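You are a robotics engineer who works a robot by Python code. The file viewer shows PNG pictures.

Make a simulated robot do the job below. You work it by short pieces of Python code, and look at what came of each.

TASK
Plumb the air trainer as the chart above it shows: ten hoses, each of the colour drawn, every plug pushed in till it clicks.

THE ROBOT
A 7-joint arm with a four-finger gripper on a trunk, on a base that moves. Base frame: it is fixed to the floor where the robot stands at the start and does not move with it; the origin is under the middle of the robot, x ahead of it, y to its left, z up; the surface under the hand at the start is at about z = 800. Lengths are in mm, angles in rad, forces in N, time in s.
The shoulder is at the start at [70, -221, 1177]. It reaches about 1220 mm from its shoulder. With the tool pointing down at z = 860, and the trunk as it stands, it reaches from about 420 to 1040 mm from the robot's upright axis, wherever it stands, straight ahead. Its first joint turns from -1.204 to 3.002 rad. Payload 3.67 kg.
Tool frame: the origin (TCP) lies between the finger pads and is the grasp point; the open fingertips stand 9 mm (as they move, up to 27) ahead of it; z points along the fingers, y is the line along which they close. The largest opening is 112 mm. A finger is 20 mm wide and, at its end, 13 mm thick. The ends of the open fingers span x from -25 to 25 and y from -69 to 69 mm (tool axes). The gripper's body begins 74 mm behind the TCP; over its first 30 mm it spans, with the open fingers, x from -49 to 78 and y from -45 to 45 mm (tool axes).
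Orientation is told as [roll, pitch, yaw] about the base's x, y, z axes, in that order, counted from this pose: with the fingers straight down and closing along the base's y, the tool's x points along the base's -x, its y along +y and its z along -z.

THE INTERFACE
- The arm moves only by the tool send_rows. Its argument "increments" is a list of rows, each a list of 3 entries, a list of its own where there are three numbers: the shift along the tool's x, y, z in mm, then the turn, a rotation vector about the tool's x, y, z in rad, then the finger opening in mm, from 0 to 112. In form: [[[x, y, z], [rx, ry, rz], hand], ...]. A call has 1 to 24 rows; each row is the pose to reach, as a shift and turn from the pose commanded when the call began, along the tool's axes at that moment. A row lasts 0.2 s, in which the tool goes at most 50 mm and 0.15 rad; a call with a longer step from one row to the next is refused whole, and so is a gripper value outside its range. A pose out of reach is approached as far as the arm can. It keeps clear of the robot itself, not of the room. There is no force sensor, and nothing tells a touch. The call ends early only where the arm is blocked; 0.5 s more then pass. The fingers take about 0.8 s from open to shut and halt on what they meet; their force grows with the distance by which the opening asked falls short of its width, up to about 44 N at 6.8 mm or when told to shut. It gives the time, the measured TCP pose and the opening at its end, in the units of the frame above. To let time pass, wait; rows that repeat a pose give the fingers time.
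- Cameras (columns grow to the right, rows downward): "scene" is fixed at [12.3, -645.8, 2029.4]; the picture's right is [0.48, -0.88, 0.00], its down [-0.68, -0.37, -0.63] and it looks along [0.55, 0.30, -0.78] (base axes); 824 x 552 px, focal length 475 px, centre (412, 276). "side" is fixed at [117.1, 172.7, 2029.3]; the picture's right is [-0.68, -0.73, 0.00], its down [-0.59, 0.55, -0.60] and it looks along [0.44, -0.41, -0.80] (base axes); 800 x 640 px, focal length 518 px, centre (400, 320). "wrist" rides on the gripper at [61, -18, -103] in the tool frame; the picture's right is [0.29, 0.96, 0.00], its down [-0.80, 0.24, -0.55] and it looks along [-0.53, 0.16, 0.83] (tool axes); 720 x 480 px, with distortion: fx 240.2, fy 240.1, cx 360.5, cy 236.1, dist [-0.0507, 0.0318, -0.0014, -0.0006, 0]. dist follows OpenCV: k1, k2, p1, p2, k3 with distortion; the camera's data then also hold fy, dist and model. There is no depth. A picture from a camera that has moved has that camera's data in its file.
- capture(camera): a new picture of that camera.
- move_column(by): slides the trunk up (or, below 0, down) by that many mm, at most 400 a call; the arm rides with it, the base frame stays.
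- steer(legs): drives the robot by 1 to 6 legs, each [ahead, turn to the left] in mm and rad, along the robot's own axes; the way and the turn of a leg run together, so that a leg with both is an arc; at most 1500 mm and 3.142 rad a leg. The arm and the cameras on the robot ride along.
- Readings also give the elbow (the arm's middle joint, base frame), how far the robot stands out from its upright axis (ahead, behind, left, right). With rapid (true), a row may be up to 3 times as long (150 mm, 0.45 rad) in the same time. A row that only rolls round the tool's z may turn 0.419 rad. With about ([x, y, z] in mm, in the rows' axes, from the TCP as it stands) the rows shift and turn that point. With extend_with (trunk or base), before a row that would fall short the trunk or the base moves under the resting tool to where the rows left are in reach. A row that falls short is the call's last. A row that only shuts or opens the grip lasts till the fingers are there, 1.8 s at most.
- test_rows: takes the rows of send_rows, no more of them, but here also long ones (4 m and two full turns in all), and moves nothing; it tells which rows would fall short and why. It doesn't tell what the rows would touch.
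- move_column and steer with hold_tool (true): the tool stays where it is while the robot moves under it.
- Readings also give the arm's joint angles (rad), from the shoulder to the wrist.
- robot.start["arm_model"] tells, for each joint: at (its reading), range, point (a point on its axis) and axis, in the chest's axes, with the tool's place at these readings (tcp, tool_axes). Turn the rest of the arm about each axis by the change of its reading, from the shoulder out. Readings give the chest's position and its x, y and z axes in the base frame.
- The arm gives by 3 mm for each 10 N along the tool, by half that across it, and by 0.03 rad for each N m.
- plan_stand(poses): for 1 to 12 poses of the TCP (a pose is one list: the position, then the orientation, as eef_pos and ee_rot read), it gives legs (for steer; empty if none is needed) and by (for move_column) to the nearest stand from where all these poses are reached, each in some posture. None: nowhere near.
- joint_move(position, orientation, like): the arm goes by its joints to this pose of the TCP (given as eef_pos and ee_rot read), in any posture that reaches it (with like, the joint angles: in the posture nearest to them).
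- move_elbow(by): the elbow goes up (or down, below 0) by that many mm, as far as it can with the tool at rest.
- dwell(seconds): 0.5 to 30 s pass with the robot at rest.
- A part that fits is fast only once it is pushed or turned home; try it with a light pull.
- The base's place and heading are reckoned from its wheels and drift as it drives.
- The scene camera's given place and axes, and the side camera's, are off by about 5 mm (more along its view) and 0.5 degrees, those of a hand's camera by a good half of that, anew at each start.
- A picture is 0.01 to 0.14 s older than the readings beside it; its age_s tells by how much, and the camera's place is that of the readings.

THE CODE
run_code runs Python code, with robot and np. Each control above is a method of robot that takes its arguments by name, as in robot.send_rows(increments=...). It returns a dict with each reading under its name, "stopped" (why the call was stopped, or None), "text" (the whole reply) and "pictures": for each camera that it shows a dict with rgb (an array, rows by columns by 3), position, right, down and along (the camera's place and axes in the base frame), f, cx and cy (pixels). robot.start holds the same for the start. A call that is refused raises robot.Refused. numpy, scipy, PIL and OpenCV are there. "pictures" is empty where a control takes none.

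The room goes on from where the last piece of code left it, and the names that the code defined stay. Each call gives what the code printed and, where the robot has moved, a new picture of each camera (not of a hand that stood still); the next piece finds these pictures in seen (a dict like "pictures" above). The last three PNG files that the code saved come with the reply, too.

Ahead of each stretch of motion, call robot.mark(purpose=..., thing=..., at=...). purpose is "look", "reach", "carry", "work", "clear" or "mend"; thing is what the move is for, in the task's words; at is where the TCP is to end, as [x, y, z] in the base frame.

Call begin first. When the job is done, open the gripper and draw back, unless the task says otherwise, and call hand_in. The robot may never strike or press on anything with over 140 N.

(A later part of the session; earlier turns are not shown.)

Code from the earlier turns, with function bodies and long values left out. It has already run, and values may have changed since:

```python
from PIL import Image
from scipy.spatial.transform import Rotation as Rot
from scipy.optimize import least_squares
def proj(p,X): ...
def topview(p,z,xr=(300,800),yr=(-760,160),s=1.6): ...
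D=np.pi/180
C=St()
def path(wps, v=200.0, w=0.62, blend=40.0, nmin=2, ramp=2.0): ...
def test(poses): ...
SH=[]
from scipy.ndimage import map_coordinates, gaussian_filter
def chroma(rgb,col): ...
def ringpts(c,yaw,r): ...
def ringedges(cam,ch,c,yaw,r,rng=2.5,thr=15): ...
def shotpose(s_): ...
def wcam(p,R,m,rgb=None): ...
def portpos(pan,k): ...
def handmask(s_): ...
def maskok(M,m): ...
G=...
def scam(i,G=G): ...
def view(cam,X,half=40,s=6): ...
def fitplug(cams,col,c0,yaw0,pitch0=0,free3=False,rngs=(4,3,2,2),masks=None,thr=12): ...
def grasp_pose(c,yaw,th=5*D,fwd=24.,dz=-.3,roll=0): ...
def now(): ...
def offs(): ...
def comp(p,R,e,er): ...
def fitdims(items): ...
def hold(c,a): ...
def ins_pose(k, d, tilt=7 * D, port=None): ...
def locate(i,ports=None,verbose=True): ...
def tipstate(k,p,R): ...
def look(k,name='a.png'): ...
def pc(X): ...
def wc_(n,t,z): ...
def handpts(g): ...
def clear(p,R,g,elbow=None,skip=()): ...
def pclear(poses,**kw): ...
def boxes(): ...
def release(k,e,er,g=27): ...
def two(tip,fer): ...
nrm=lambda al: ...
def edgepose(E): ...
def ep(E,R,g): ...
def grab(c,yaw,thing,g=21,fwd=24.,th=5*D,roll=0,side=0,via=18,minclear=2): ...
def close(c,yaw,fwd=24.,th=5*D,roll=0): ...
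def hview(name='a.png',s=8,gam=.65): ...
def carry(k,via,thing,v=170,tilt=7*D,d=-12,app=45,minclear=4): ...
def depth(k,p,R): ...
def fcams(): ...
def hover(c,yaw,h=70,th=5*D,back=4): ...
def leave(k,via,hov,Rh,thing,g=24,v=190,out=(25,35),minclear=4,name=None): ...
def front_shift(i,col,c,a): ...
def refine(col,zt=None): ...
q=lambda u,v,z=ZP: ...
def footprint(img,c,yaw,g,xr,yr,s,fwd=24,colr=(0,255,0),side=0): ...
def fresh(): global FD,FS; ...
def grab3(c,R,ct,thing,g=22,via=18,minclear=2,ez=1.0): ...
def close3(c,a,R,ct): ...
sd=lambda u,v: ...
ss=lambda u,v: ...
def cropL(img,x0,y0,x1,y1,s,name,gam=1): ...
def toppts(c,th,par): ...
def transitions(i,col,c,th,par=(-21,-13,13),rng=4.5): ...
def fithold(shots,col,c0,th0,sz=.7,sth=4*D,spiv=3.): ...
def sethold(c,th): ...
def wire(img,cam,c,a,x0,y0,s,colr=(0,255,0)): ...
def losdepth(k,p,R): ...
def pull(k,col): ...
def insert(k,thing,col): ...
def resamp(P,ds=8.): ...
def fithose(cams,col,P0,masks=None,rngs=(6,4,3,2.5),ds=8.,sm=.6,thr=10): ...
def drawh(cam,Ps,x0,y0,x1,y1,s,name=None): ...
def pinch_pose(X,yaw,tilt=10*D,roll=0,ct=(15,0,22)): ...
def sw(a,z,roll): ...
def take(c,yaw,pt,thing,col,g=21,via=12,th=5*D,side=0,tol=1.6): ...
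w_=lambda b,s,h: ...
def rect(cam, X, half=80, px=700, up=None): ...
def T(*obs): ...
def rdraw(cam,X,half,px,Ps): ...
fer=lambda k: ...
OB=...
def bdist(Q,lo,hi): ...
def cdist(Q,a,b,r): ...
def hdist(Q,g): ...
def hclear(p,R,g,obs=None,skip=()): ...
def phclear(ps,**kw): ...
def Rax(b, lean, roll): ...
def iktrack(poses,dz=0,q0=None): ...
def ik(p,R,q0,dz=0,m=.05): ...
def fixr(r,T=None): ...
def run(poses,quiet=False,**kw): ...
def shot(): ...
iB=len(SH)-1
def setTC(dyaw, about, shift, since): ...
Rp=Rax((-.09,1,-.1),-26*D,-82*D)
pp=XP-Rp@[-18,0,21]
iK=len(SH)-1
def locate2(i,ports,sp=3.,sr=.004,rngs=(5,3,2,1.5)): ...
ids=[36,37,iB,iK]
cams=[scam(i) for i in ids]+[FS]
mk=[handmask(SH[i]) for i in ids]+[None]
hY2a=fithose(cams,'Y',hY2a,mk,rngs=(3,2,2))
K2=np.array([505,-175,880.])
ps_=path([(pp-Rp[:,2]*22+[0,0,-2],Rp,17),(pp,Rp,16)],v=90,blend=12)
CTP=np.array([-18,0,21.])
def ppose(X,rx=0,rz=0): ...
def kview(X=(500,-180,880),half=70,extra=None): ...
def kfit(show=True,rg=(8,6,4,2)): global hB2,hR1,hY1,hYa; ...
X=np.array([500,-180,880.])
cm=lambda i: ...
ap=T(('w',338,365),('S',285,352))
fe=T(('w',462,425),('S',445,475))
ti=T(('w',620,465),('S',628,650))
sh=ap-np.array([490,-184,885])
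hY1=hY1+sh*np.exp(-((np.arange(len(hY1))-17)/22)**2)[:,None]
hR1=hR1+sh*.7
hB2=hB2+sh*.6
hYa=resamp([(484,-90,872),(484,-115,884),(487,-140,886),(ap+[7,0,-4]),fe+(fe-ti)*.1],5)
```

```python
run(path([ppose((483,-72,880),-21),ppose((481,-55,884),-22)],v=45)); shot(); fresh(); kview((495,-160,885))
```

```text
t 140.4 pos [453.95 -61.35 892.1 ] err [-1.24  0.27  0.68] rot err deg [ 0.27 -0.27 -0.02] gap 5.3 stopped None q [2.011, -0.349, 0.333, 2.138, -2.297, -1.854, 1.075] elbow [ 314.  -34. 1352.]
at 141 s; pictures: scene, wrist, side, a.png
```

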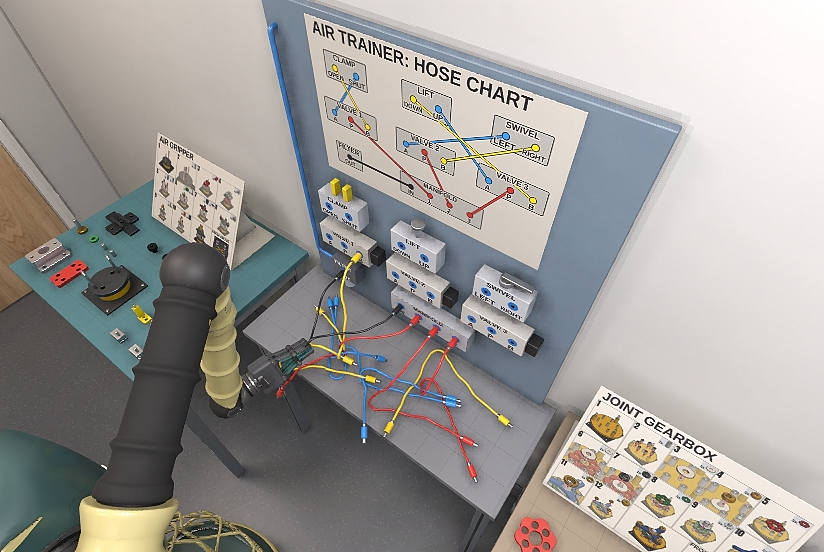

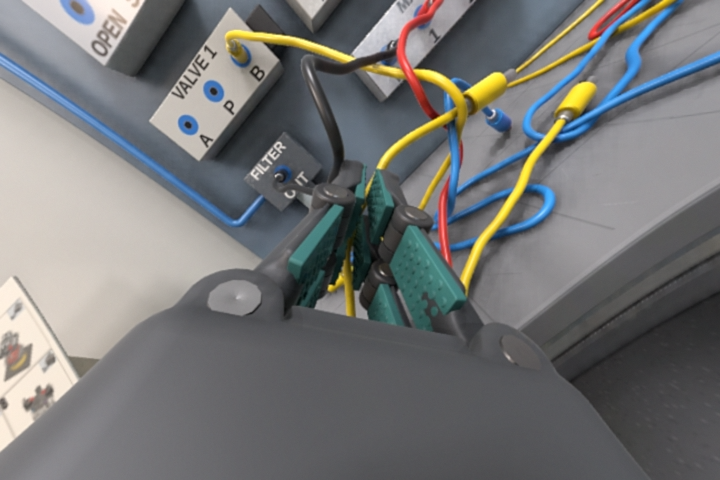

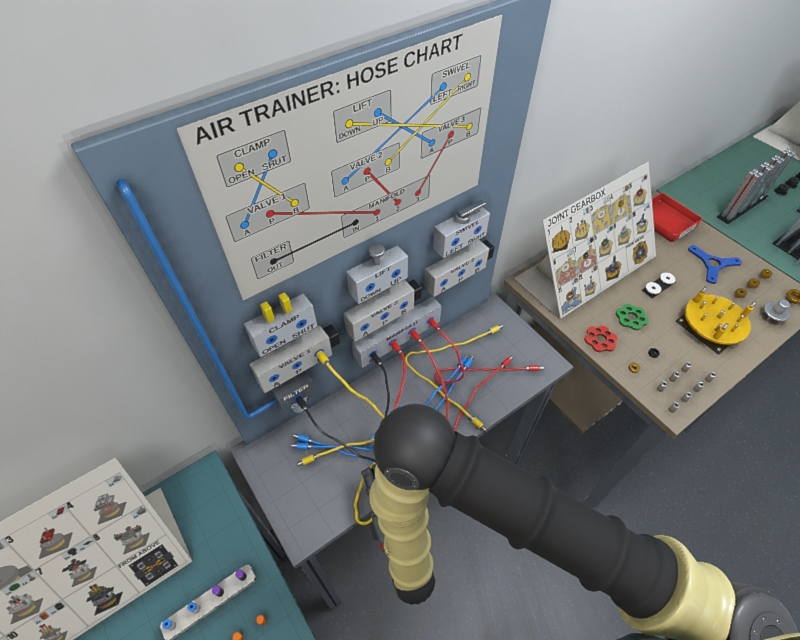

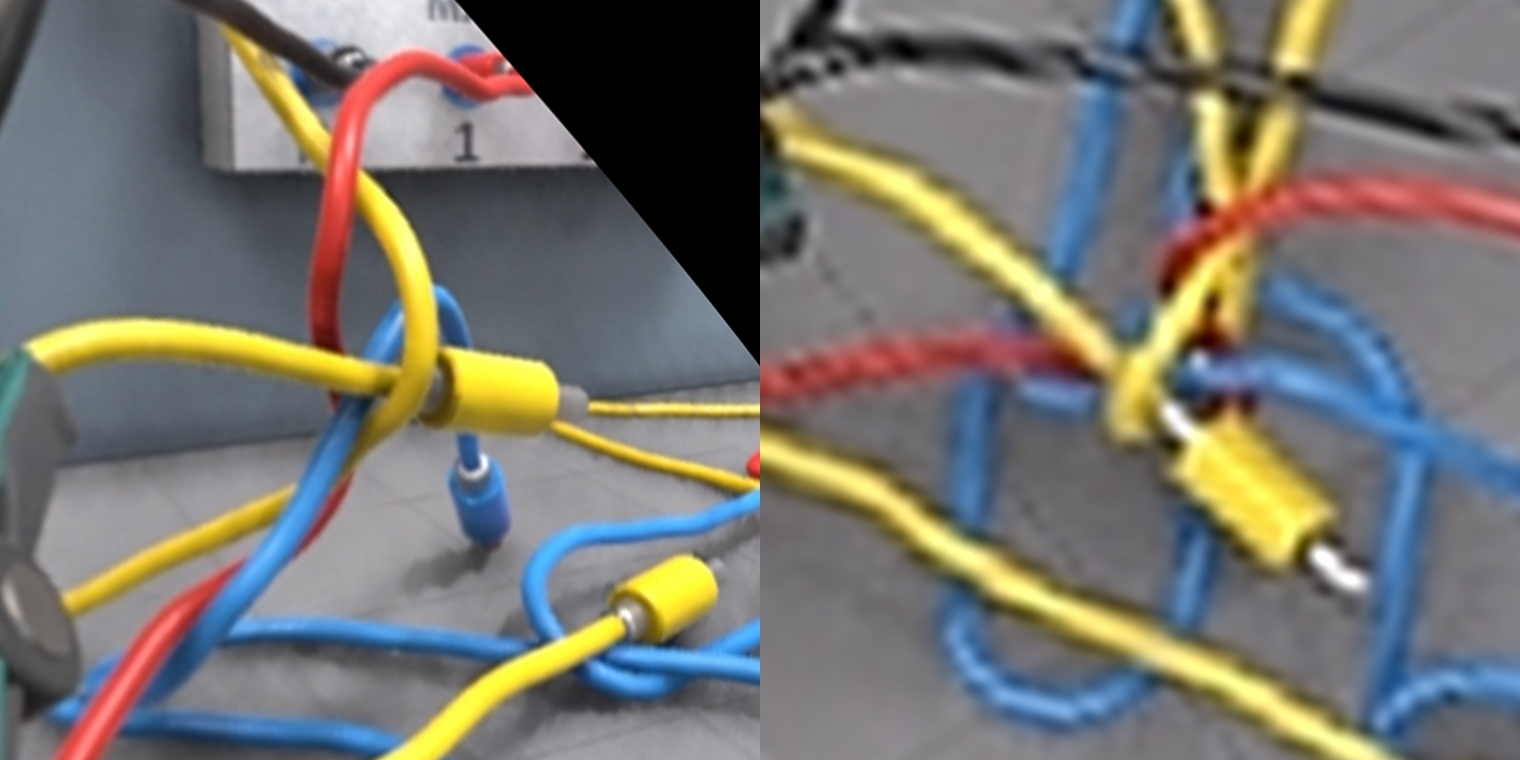

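```python
run(path([ppose((485,-56,900),-28,0)],v=40)); shot(); fresh(); kview((495,-160,885),55)
```

```text
t 142.1 pos [457.65 -60.34 906.7 ] err [-1.54  1.47 -1.37] rot err deg [-0.02 -0.24 -0.23] gap 5.3 stopped None q [2.018, -0.321, 0.349, 2.143, -2.323, -1.906, 0.946] elbow [ 316.  -46. 1357.]
at 142 s; pictures: scene, wrist, side, a.png
```

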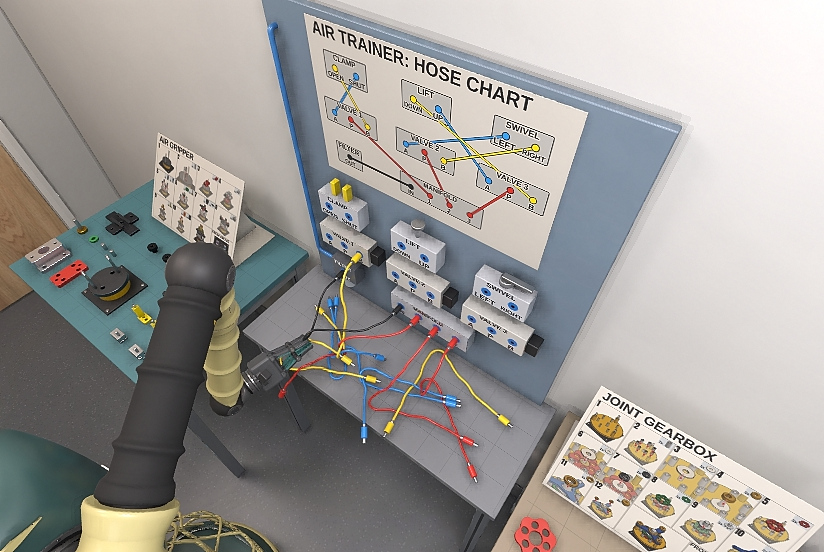

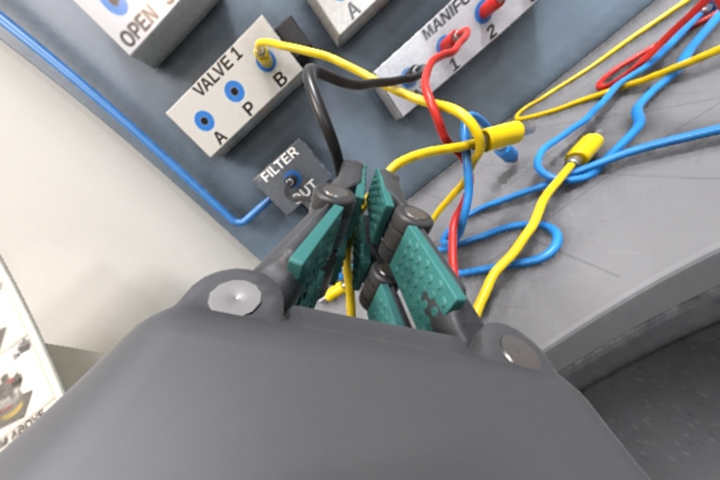

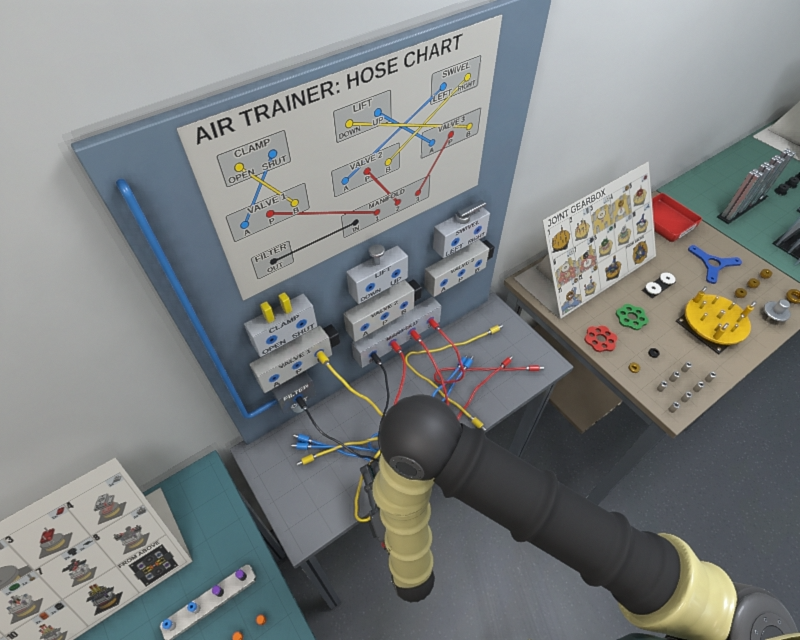

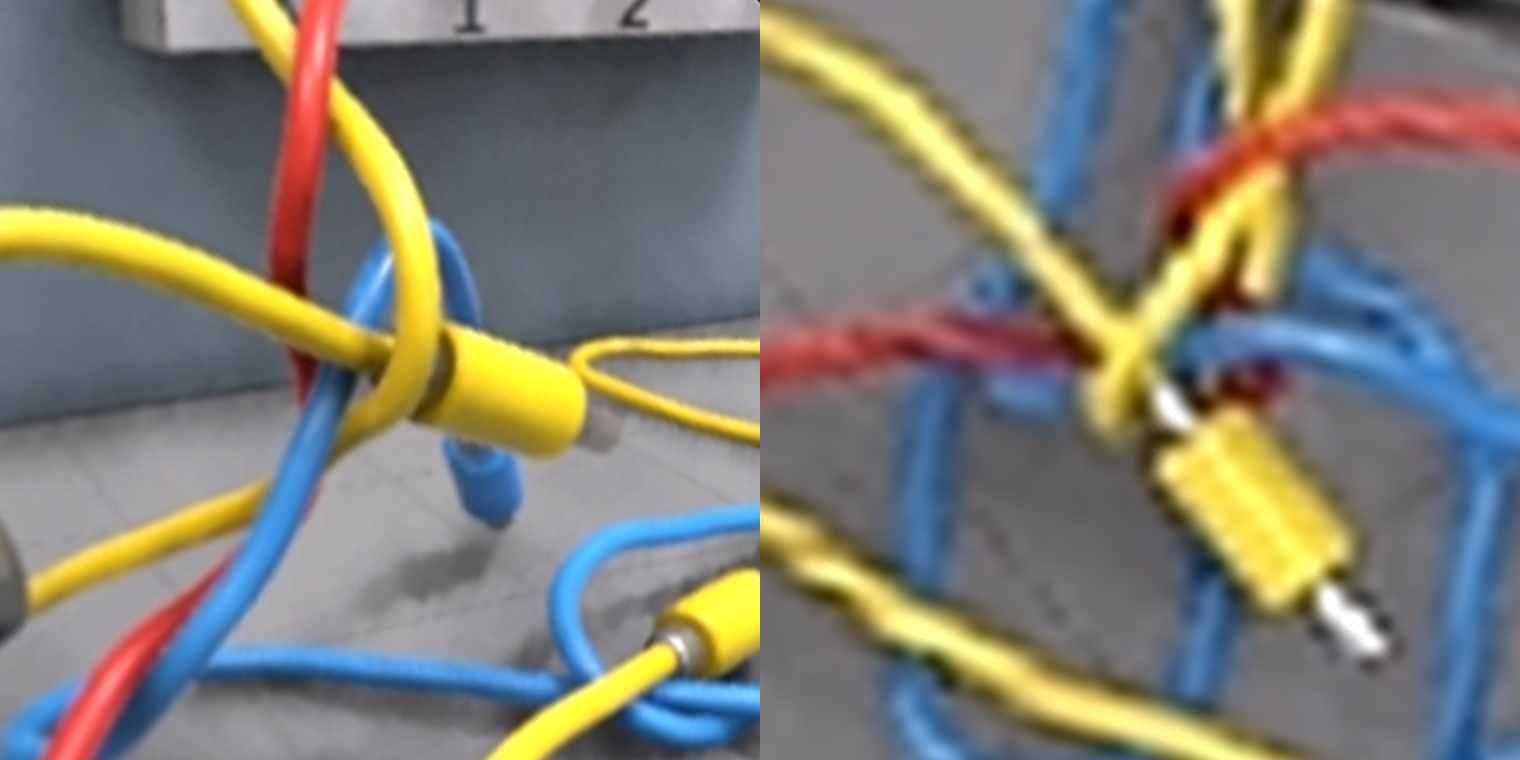

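```python
run(path([ppose((486,-45,907),-28,0),ppose((484,-35,910),-27,0)],v=35)); shot(); fresh(); kview((493,-150,888),55)
```

```text
t 143.8 pos [457.37 -41.64 918.6 ] err [-0.82 -0.69  0.63] rot err deg [-0.02 -0.13  0.1 ] gap 5.3 stopped None q [2.044, -0.333, 0.387, 2.136, -2.3, -1.892, 0.93] elbow [ 312.  -37. 1369.]
at 144 s; pictures: scene, wrist, side, a.png
```

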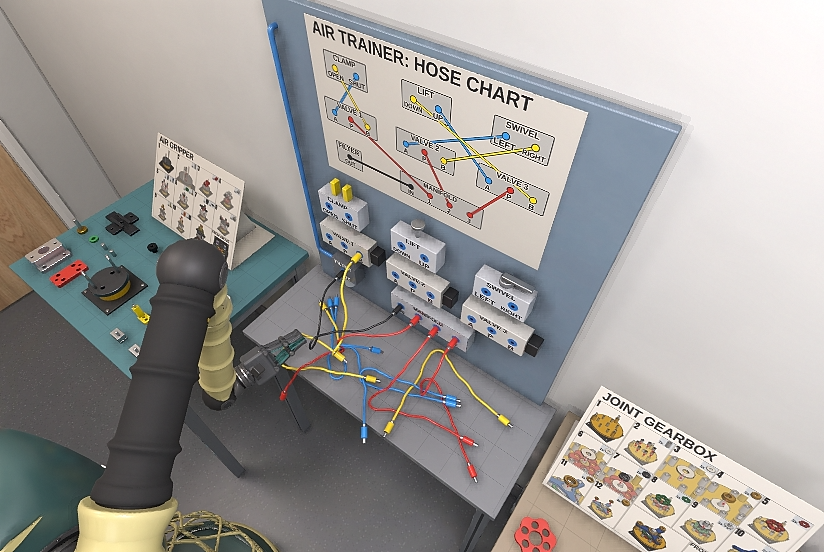

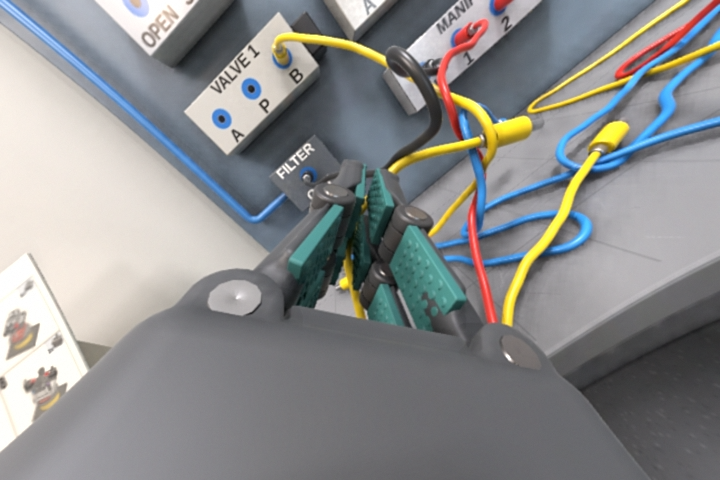

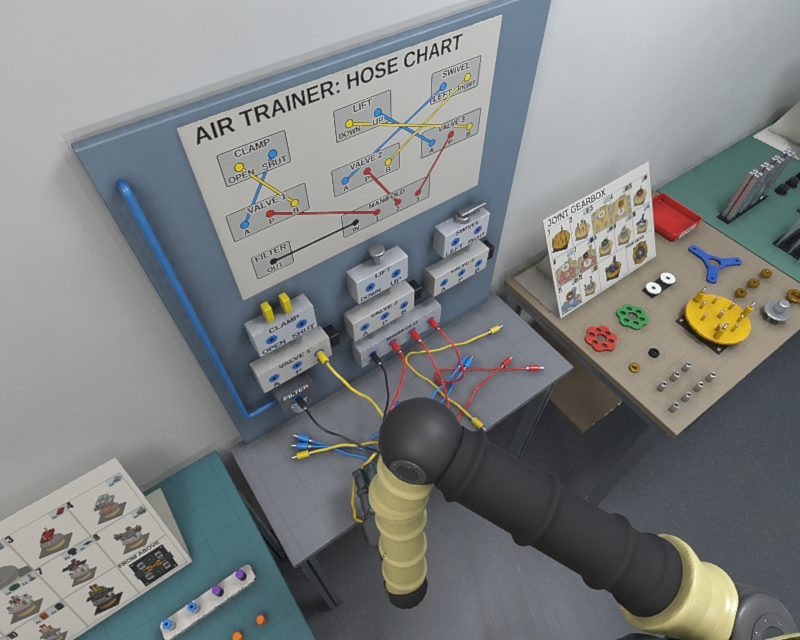

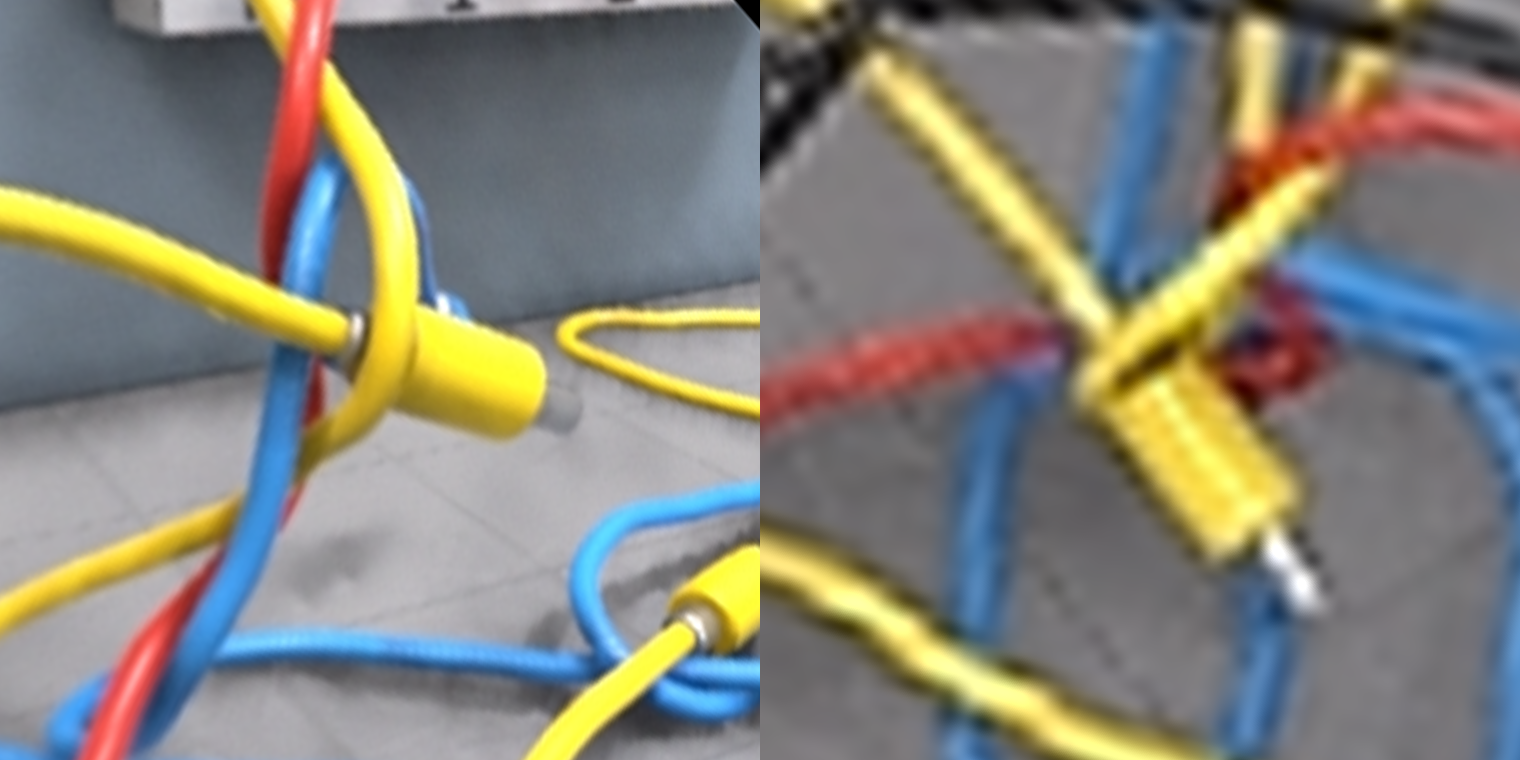

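```python
run(path([ppose((478,-24,914),-25,0),ppose((470,-14,916),-23,0)],v=35)); shot(); fresh(); kview((486,-130,893),55)
```

```text
t 145.7 pos [443.89 -20.09 924.7 ] err [-0.3   0.4   1.17] rot err deg [-0.04 -0.13  0.15] gap 5.3 stopped None q [2.056, -0.326, 0.454, 2.147, -2.278, -1.904, 0.956] elbow [ 309.  -39. 1374.]
at 146 s; pictures: scene, wrist, side, a.png
```

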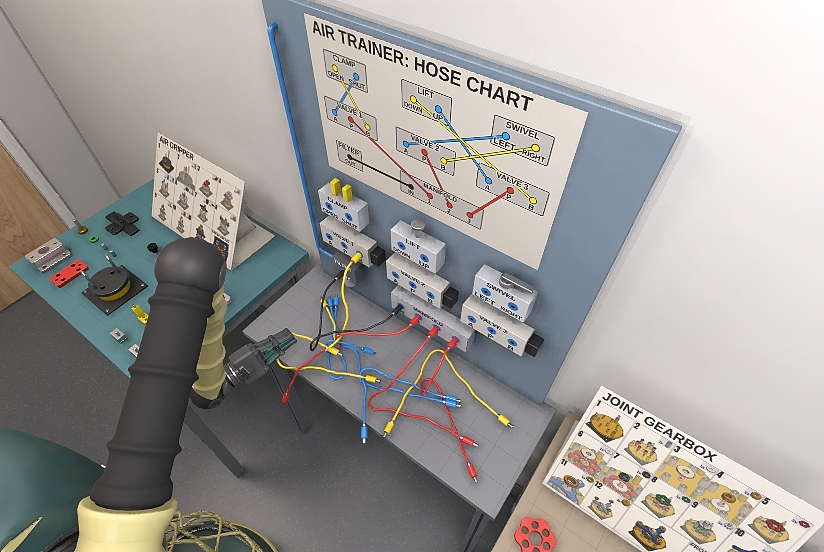

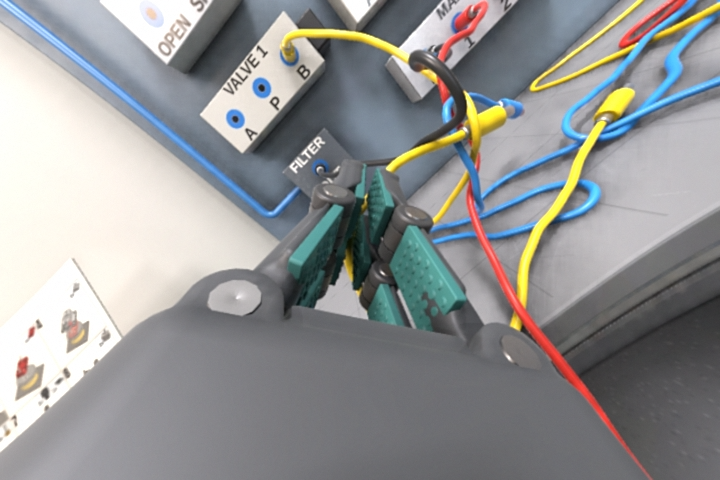

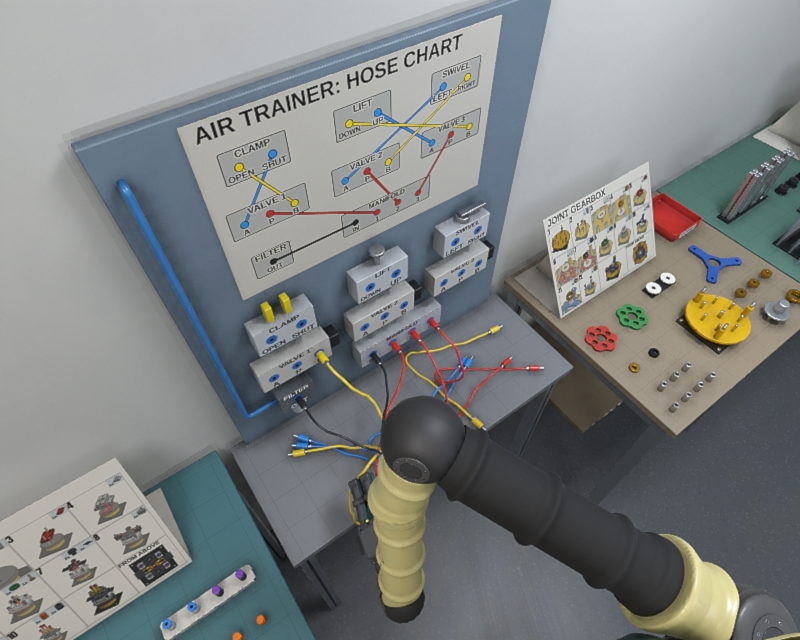

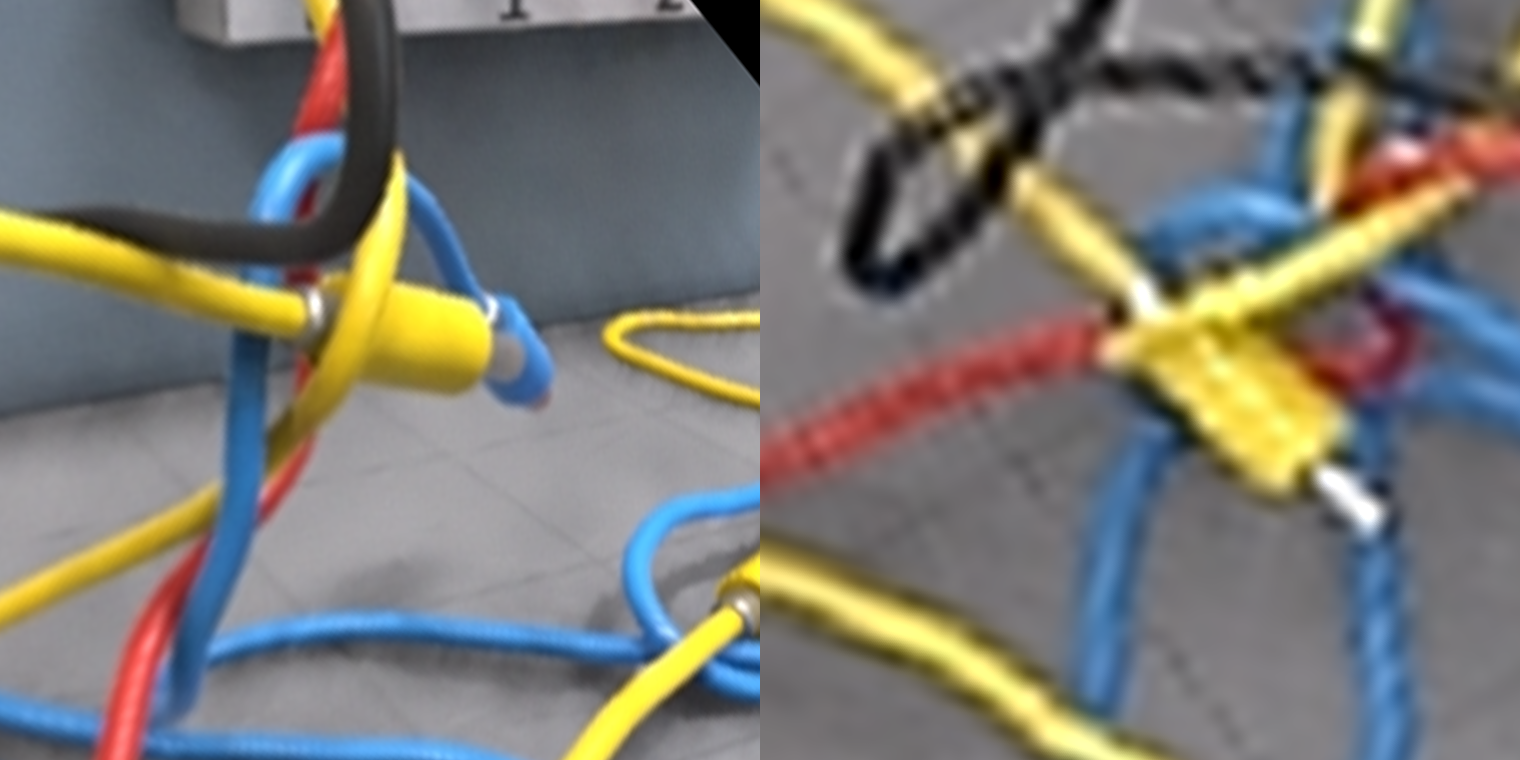

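```python
run(path([ppose((469,4,918),-22,0),ppose((466,24,918),-20,0)],v=45)); shot(); fresh(); kview((480,-105,893),70)
```

```text
t 147.3 pos [440.24  17.89 926.3 ] err [0.05 0.77 1.12] rot err deg [-0.07  0.1  -0.44] gap 5.3 stopped None q [2.054, -0.342, 0.525, 2.107, -2.234, -1.906, 0.946] elbow [ 303.  -27. 1374.]
at 148 s; pictures: scene, wrist, side, a.png
```

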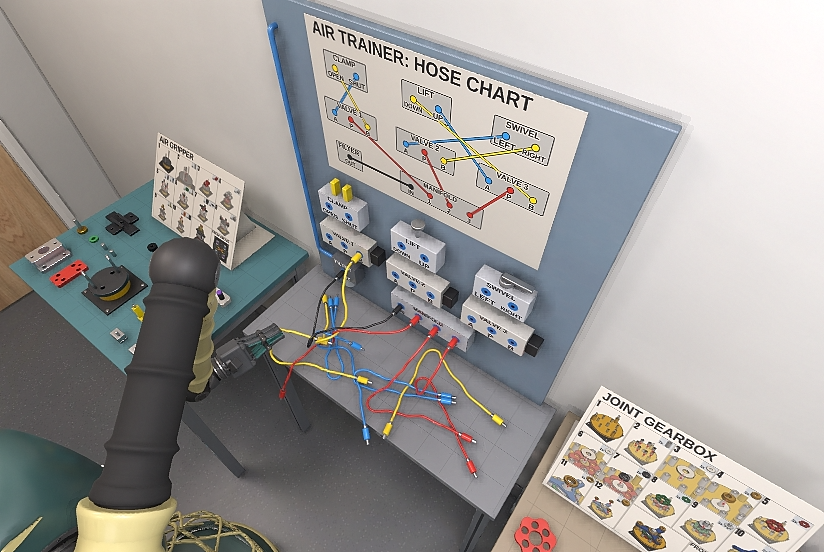

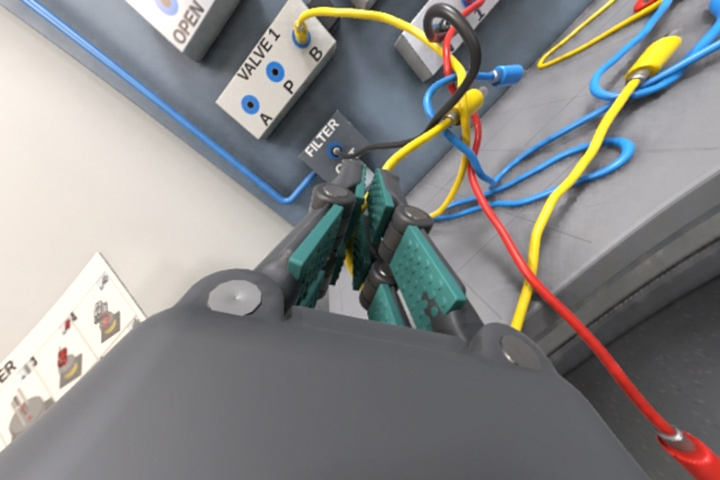

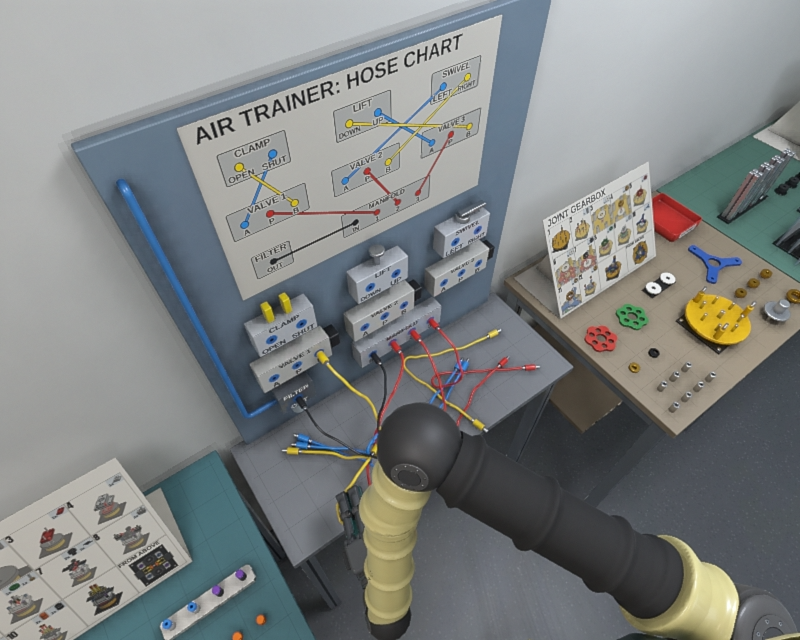

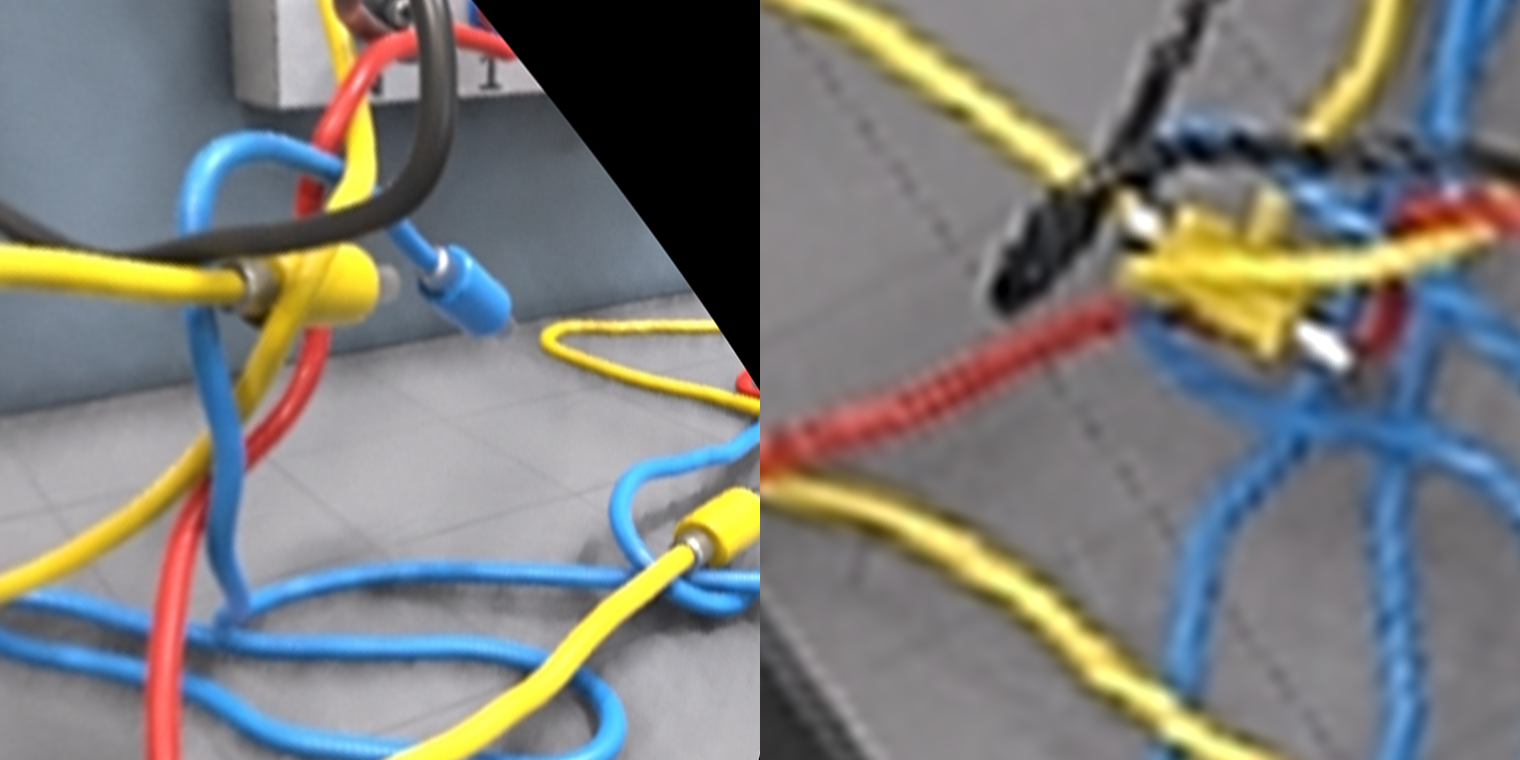

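```python
i=len(SH)-1; locate2(i,['1A','1P'],sp=1.5,sr=.002)
X=np.array([480,-105,893.]); V={'w':rect(scam(i),X,70,760),'S':rect(FS,X,70,760)}
fe=T(('w',255,285),('S',378,215)); ti=T(('w',395,283),('S',590,360)); ap=T(('w',292,300),('S',372,268)); fb=T(('w',438,265),('S',735,345)); print(fe,ti,ap,np.linalg.norm(fe-ti))
Image.fromarray(np.hstack([rect(scam(j),ap+[8,-8,0],32,560)[0] for j in(i,)]+[rect(FS,ap+[8,-8,0],45,560)[0],rect(FD,ap+[8,-8,0],120,560)[0]])).save('a.png')
Image.fromarray(topview(FS,806,(330,720),(-720,80),2.0)).save('b.png')
```

```text
locate [ 0.04 -1.06 -1.41] [ 0.02  0.02 -0.02] bias -0.24 [('1A', 28), ('1P', 28)] rms 0.17
[494.76 -87.15 911.24] [ 508.57 -130.88  901.39] [488.83 -92.49 908.07] 46.8982608278228
at 148 s; pictures: a.png, b.png
```

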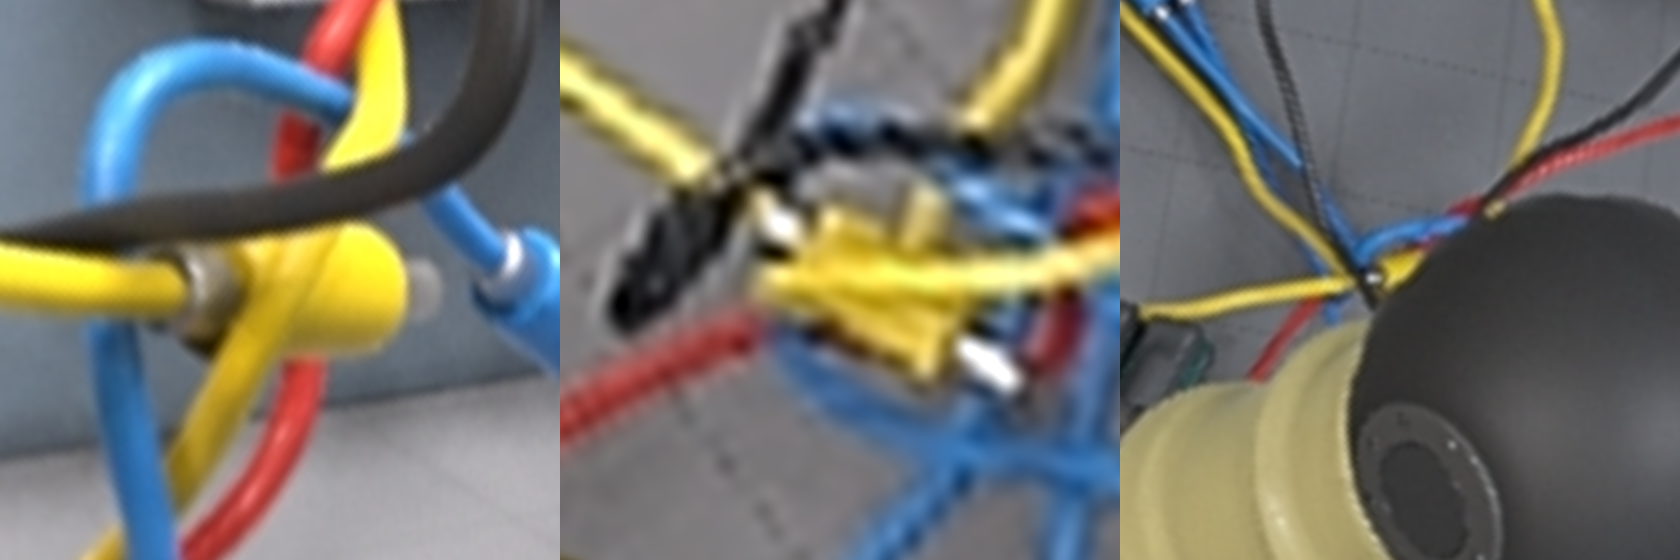

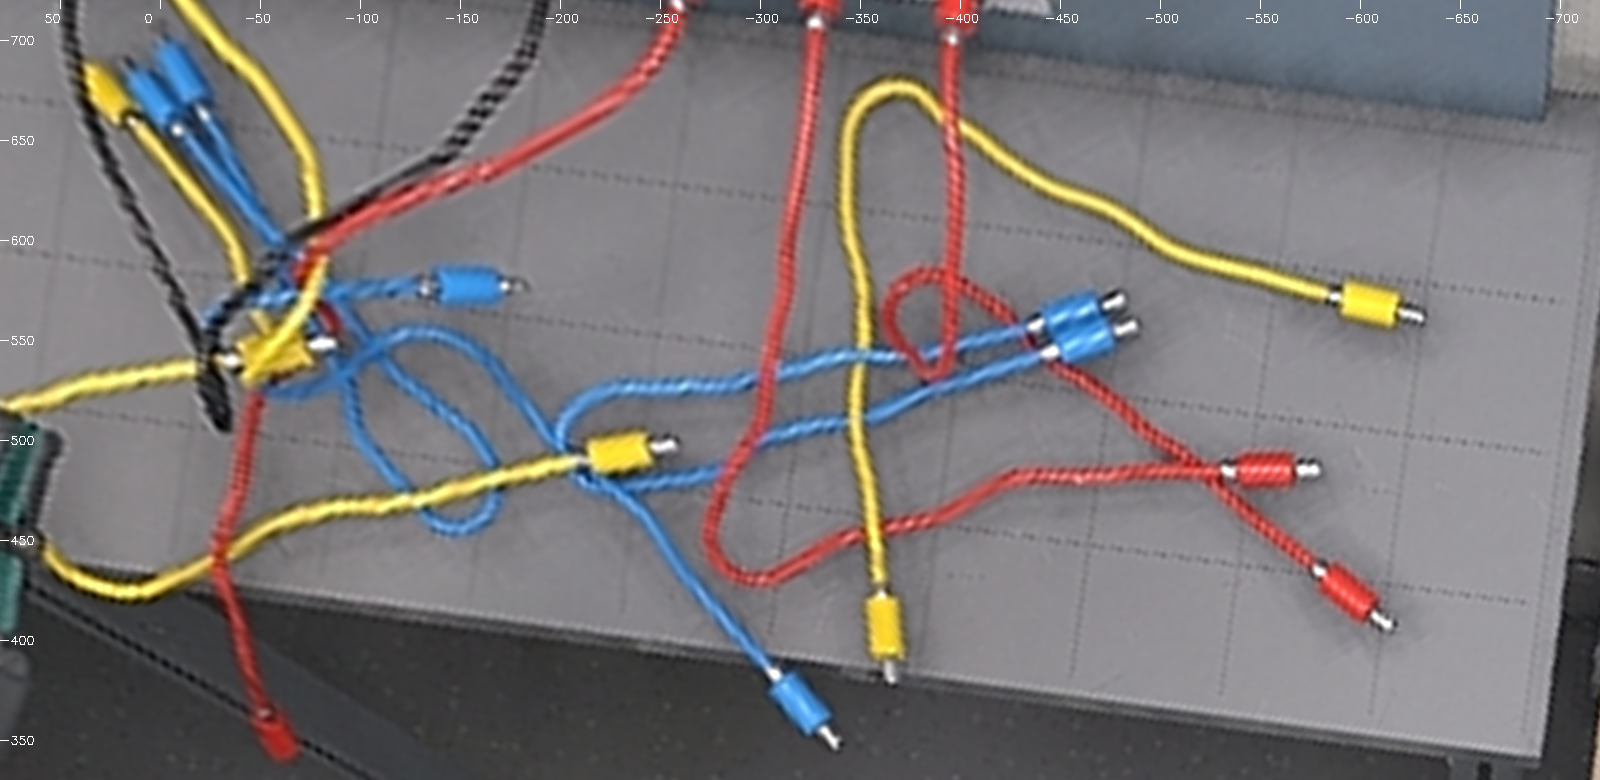

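```python
ps_=path([ppose((484,13,932),-13,-5),ppose((512,7,953),-2,-14)],v=55); test(ps_+[ppose((525,35,968),0,-14)]); print(pclear(ps_))
run(ps_); shot(); fresh(); kview((503,-105,910),60)
```

```text
every row is in reach
(156.7, 'tip', 'plugOUT', 6)
t 150.0 pos [483.39   4.56 957.2 ] err [-1.45 -0.18 -0.51] rot err deg [-0.13 -0.08 -0.  ] gap 5.3 stopped None q [2.063, -0.187, 0.648, 1.997, -2.103, -1.873, 1.051] elbow [ 319. -103. 1391.]
at 150 s; pictures: scene, wrist, side, a.png
```

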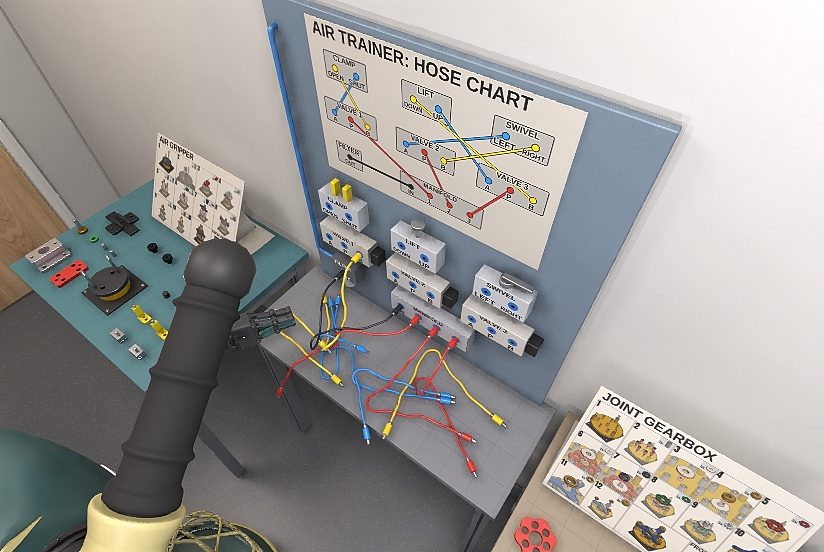

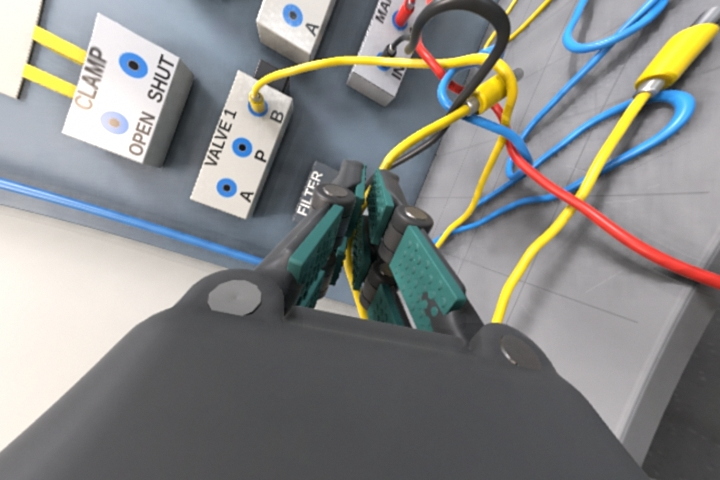

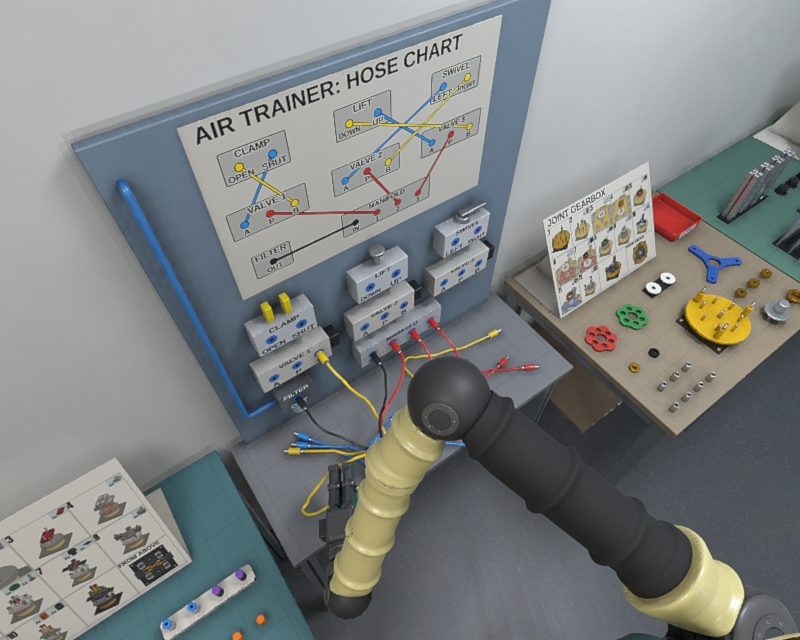

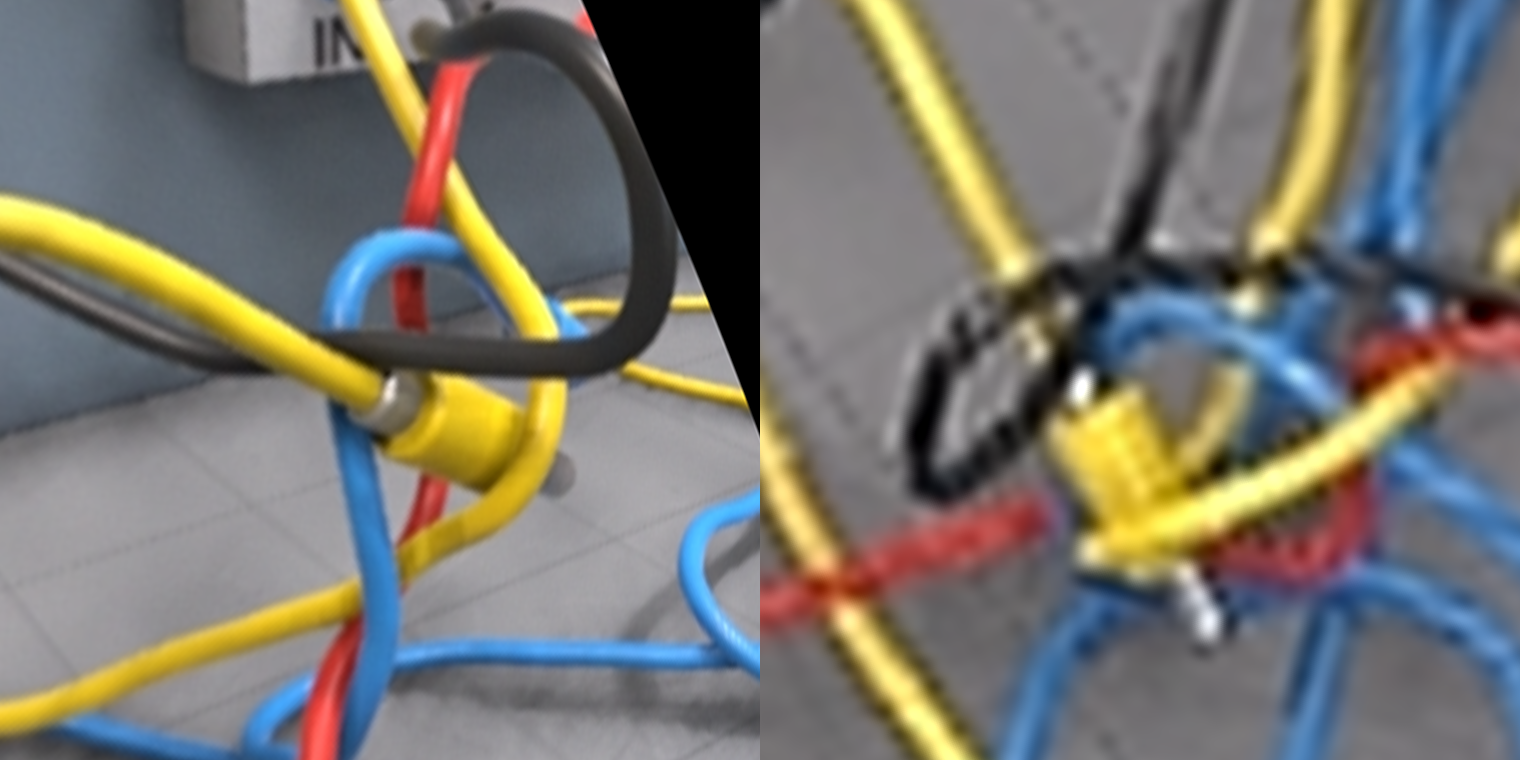

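```python
ps_=path([ppose((503,35,935),-2,-8),ppose((500,75,895),-2,0),ppose((505,105,872),0,2)],v=75); test(ps_+[ppose((520,130,850),0,2)]); print(pclear(ps_),min((p_+R_@[x,y,z])[2] for p_,R_,g_ in ps_[-1:] for x in(-28,28) for y in(-45,45) for z in(-80,-140)))
run(ps_); shot(); fresh(); Image.fromarray(topview(FS,806,(330,740),(-420,260),2.2)).save('a.png')
```

```text
every row is in reach
(159.7, 'tip', 'plugOUT', 0) 834.3431350682741
t 152.5 pos [478.62  96.45 878.5 ] err [-0.9   1.26  2.1 ] rot err deg [-0.26 -0.11 -0.2 ] gap 5.2 stopped None q [1.944, -0.323, 0.604, 1.925, -2.311, -1.805, 1.091] elbow [ 324.  -38. 1327.]
at 153 s; pictures: scene, wrist, side, a.png
```

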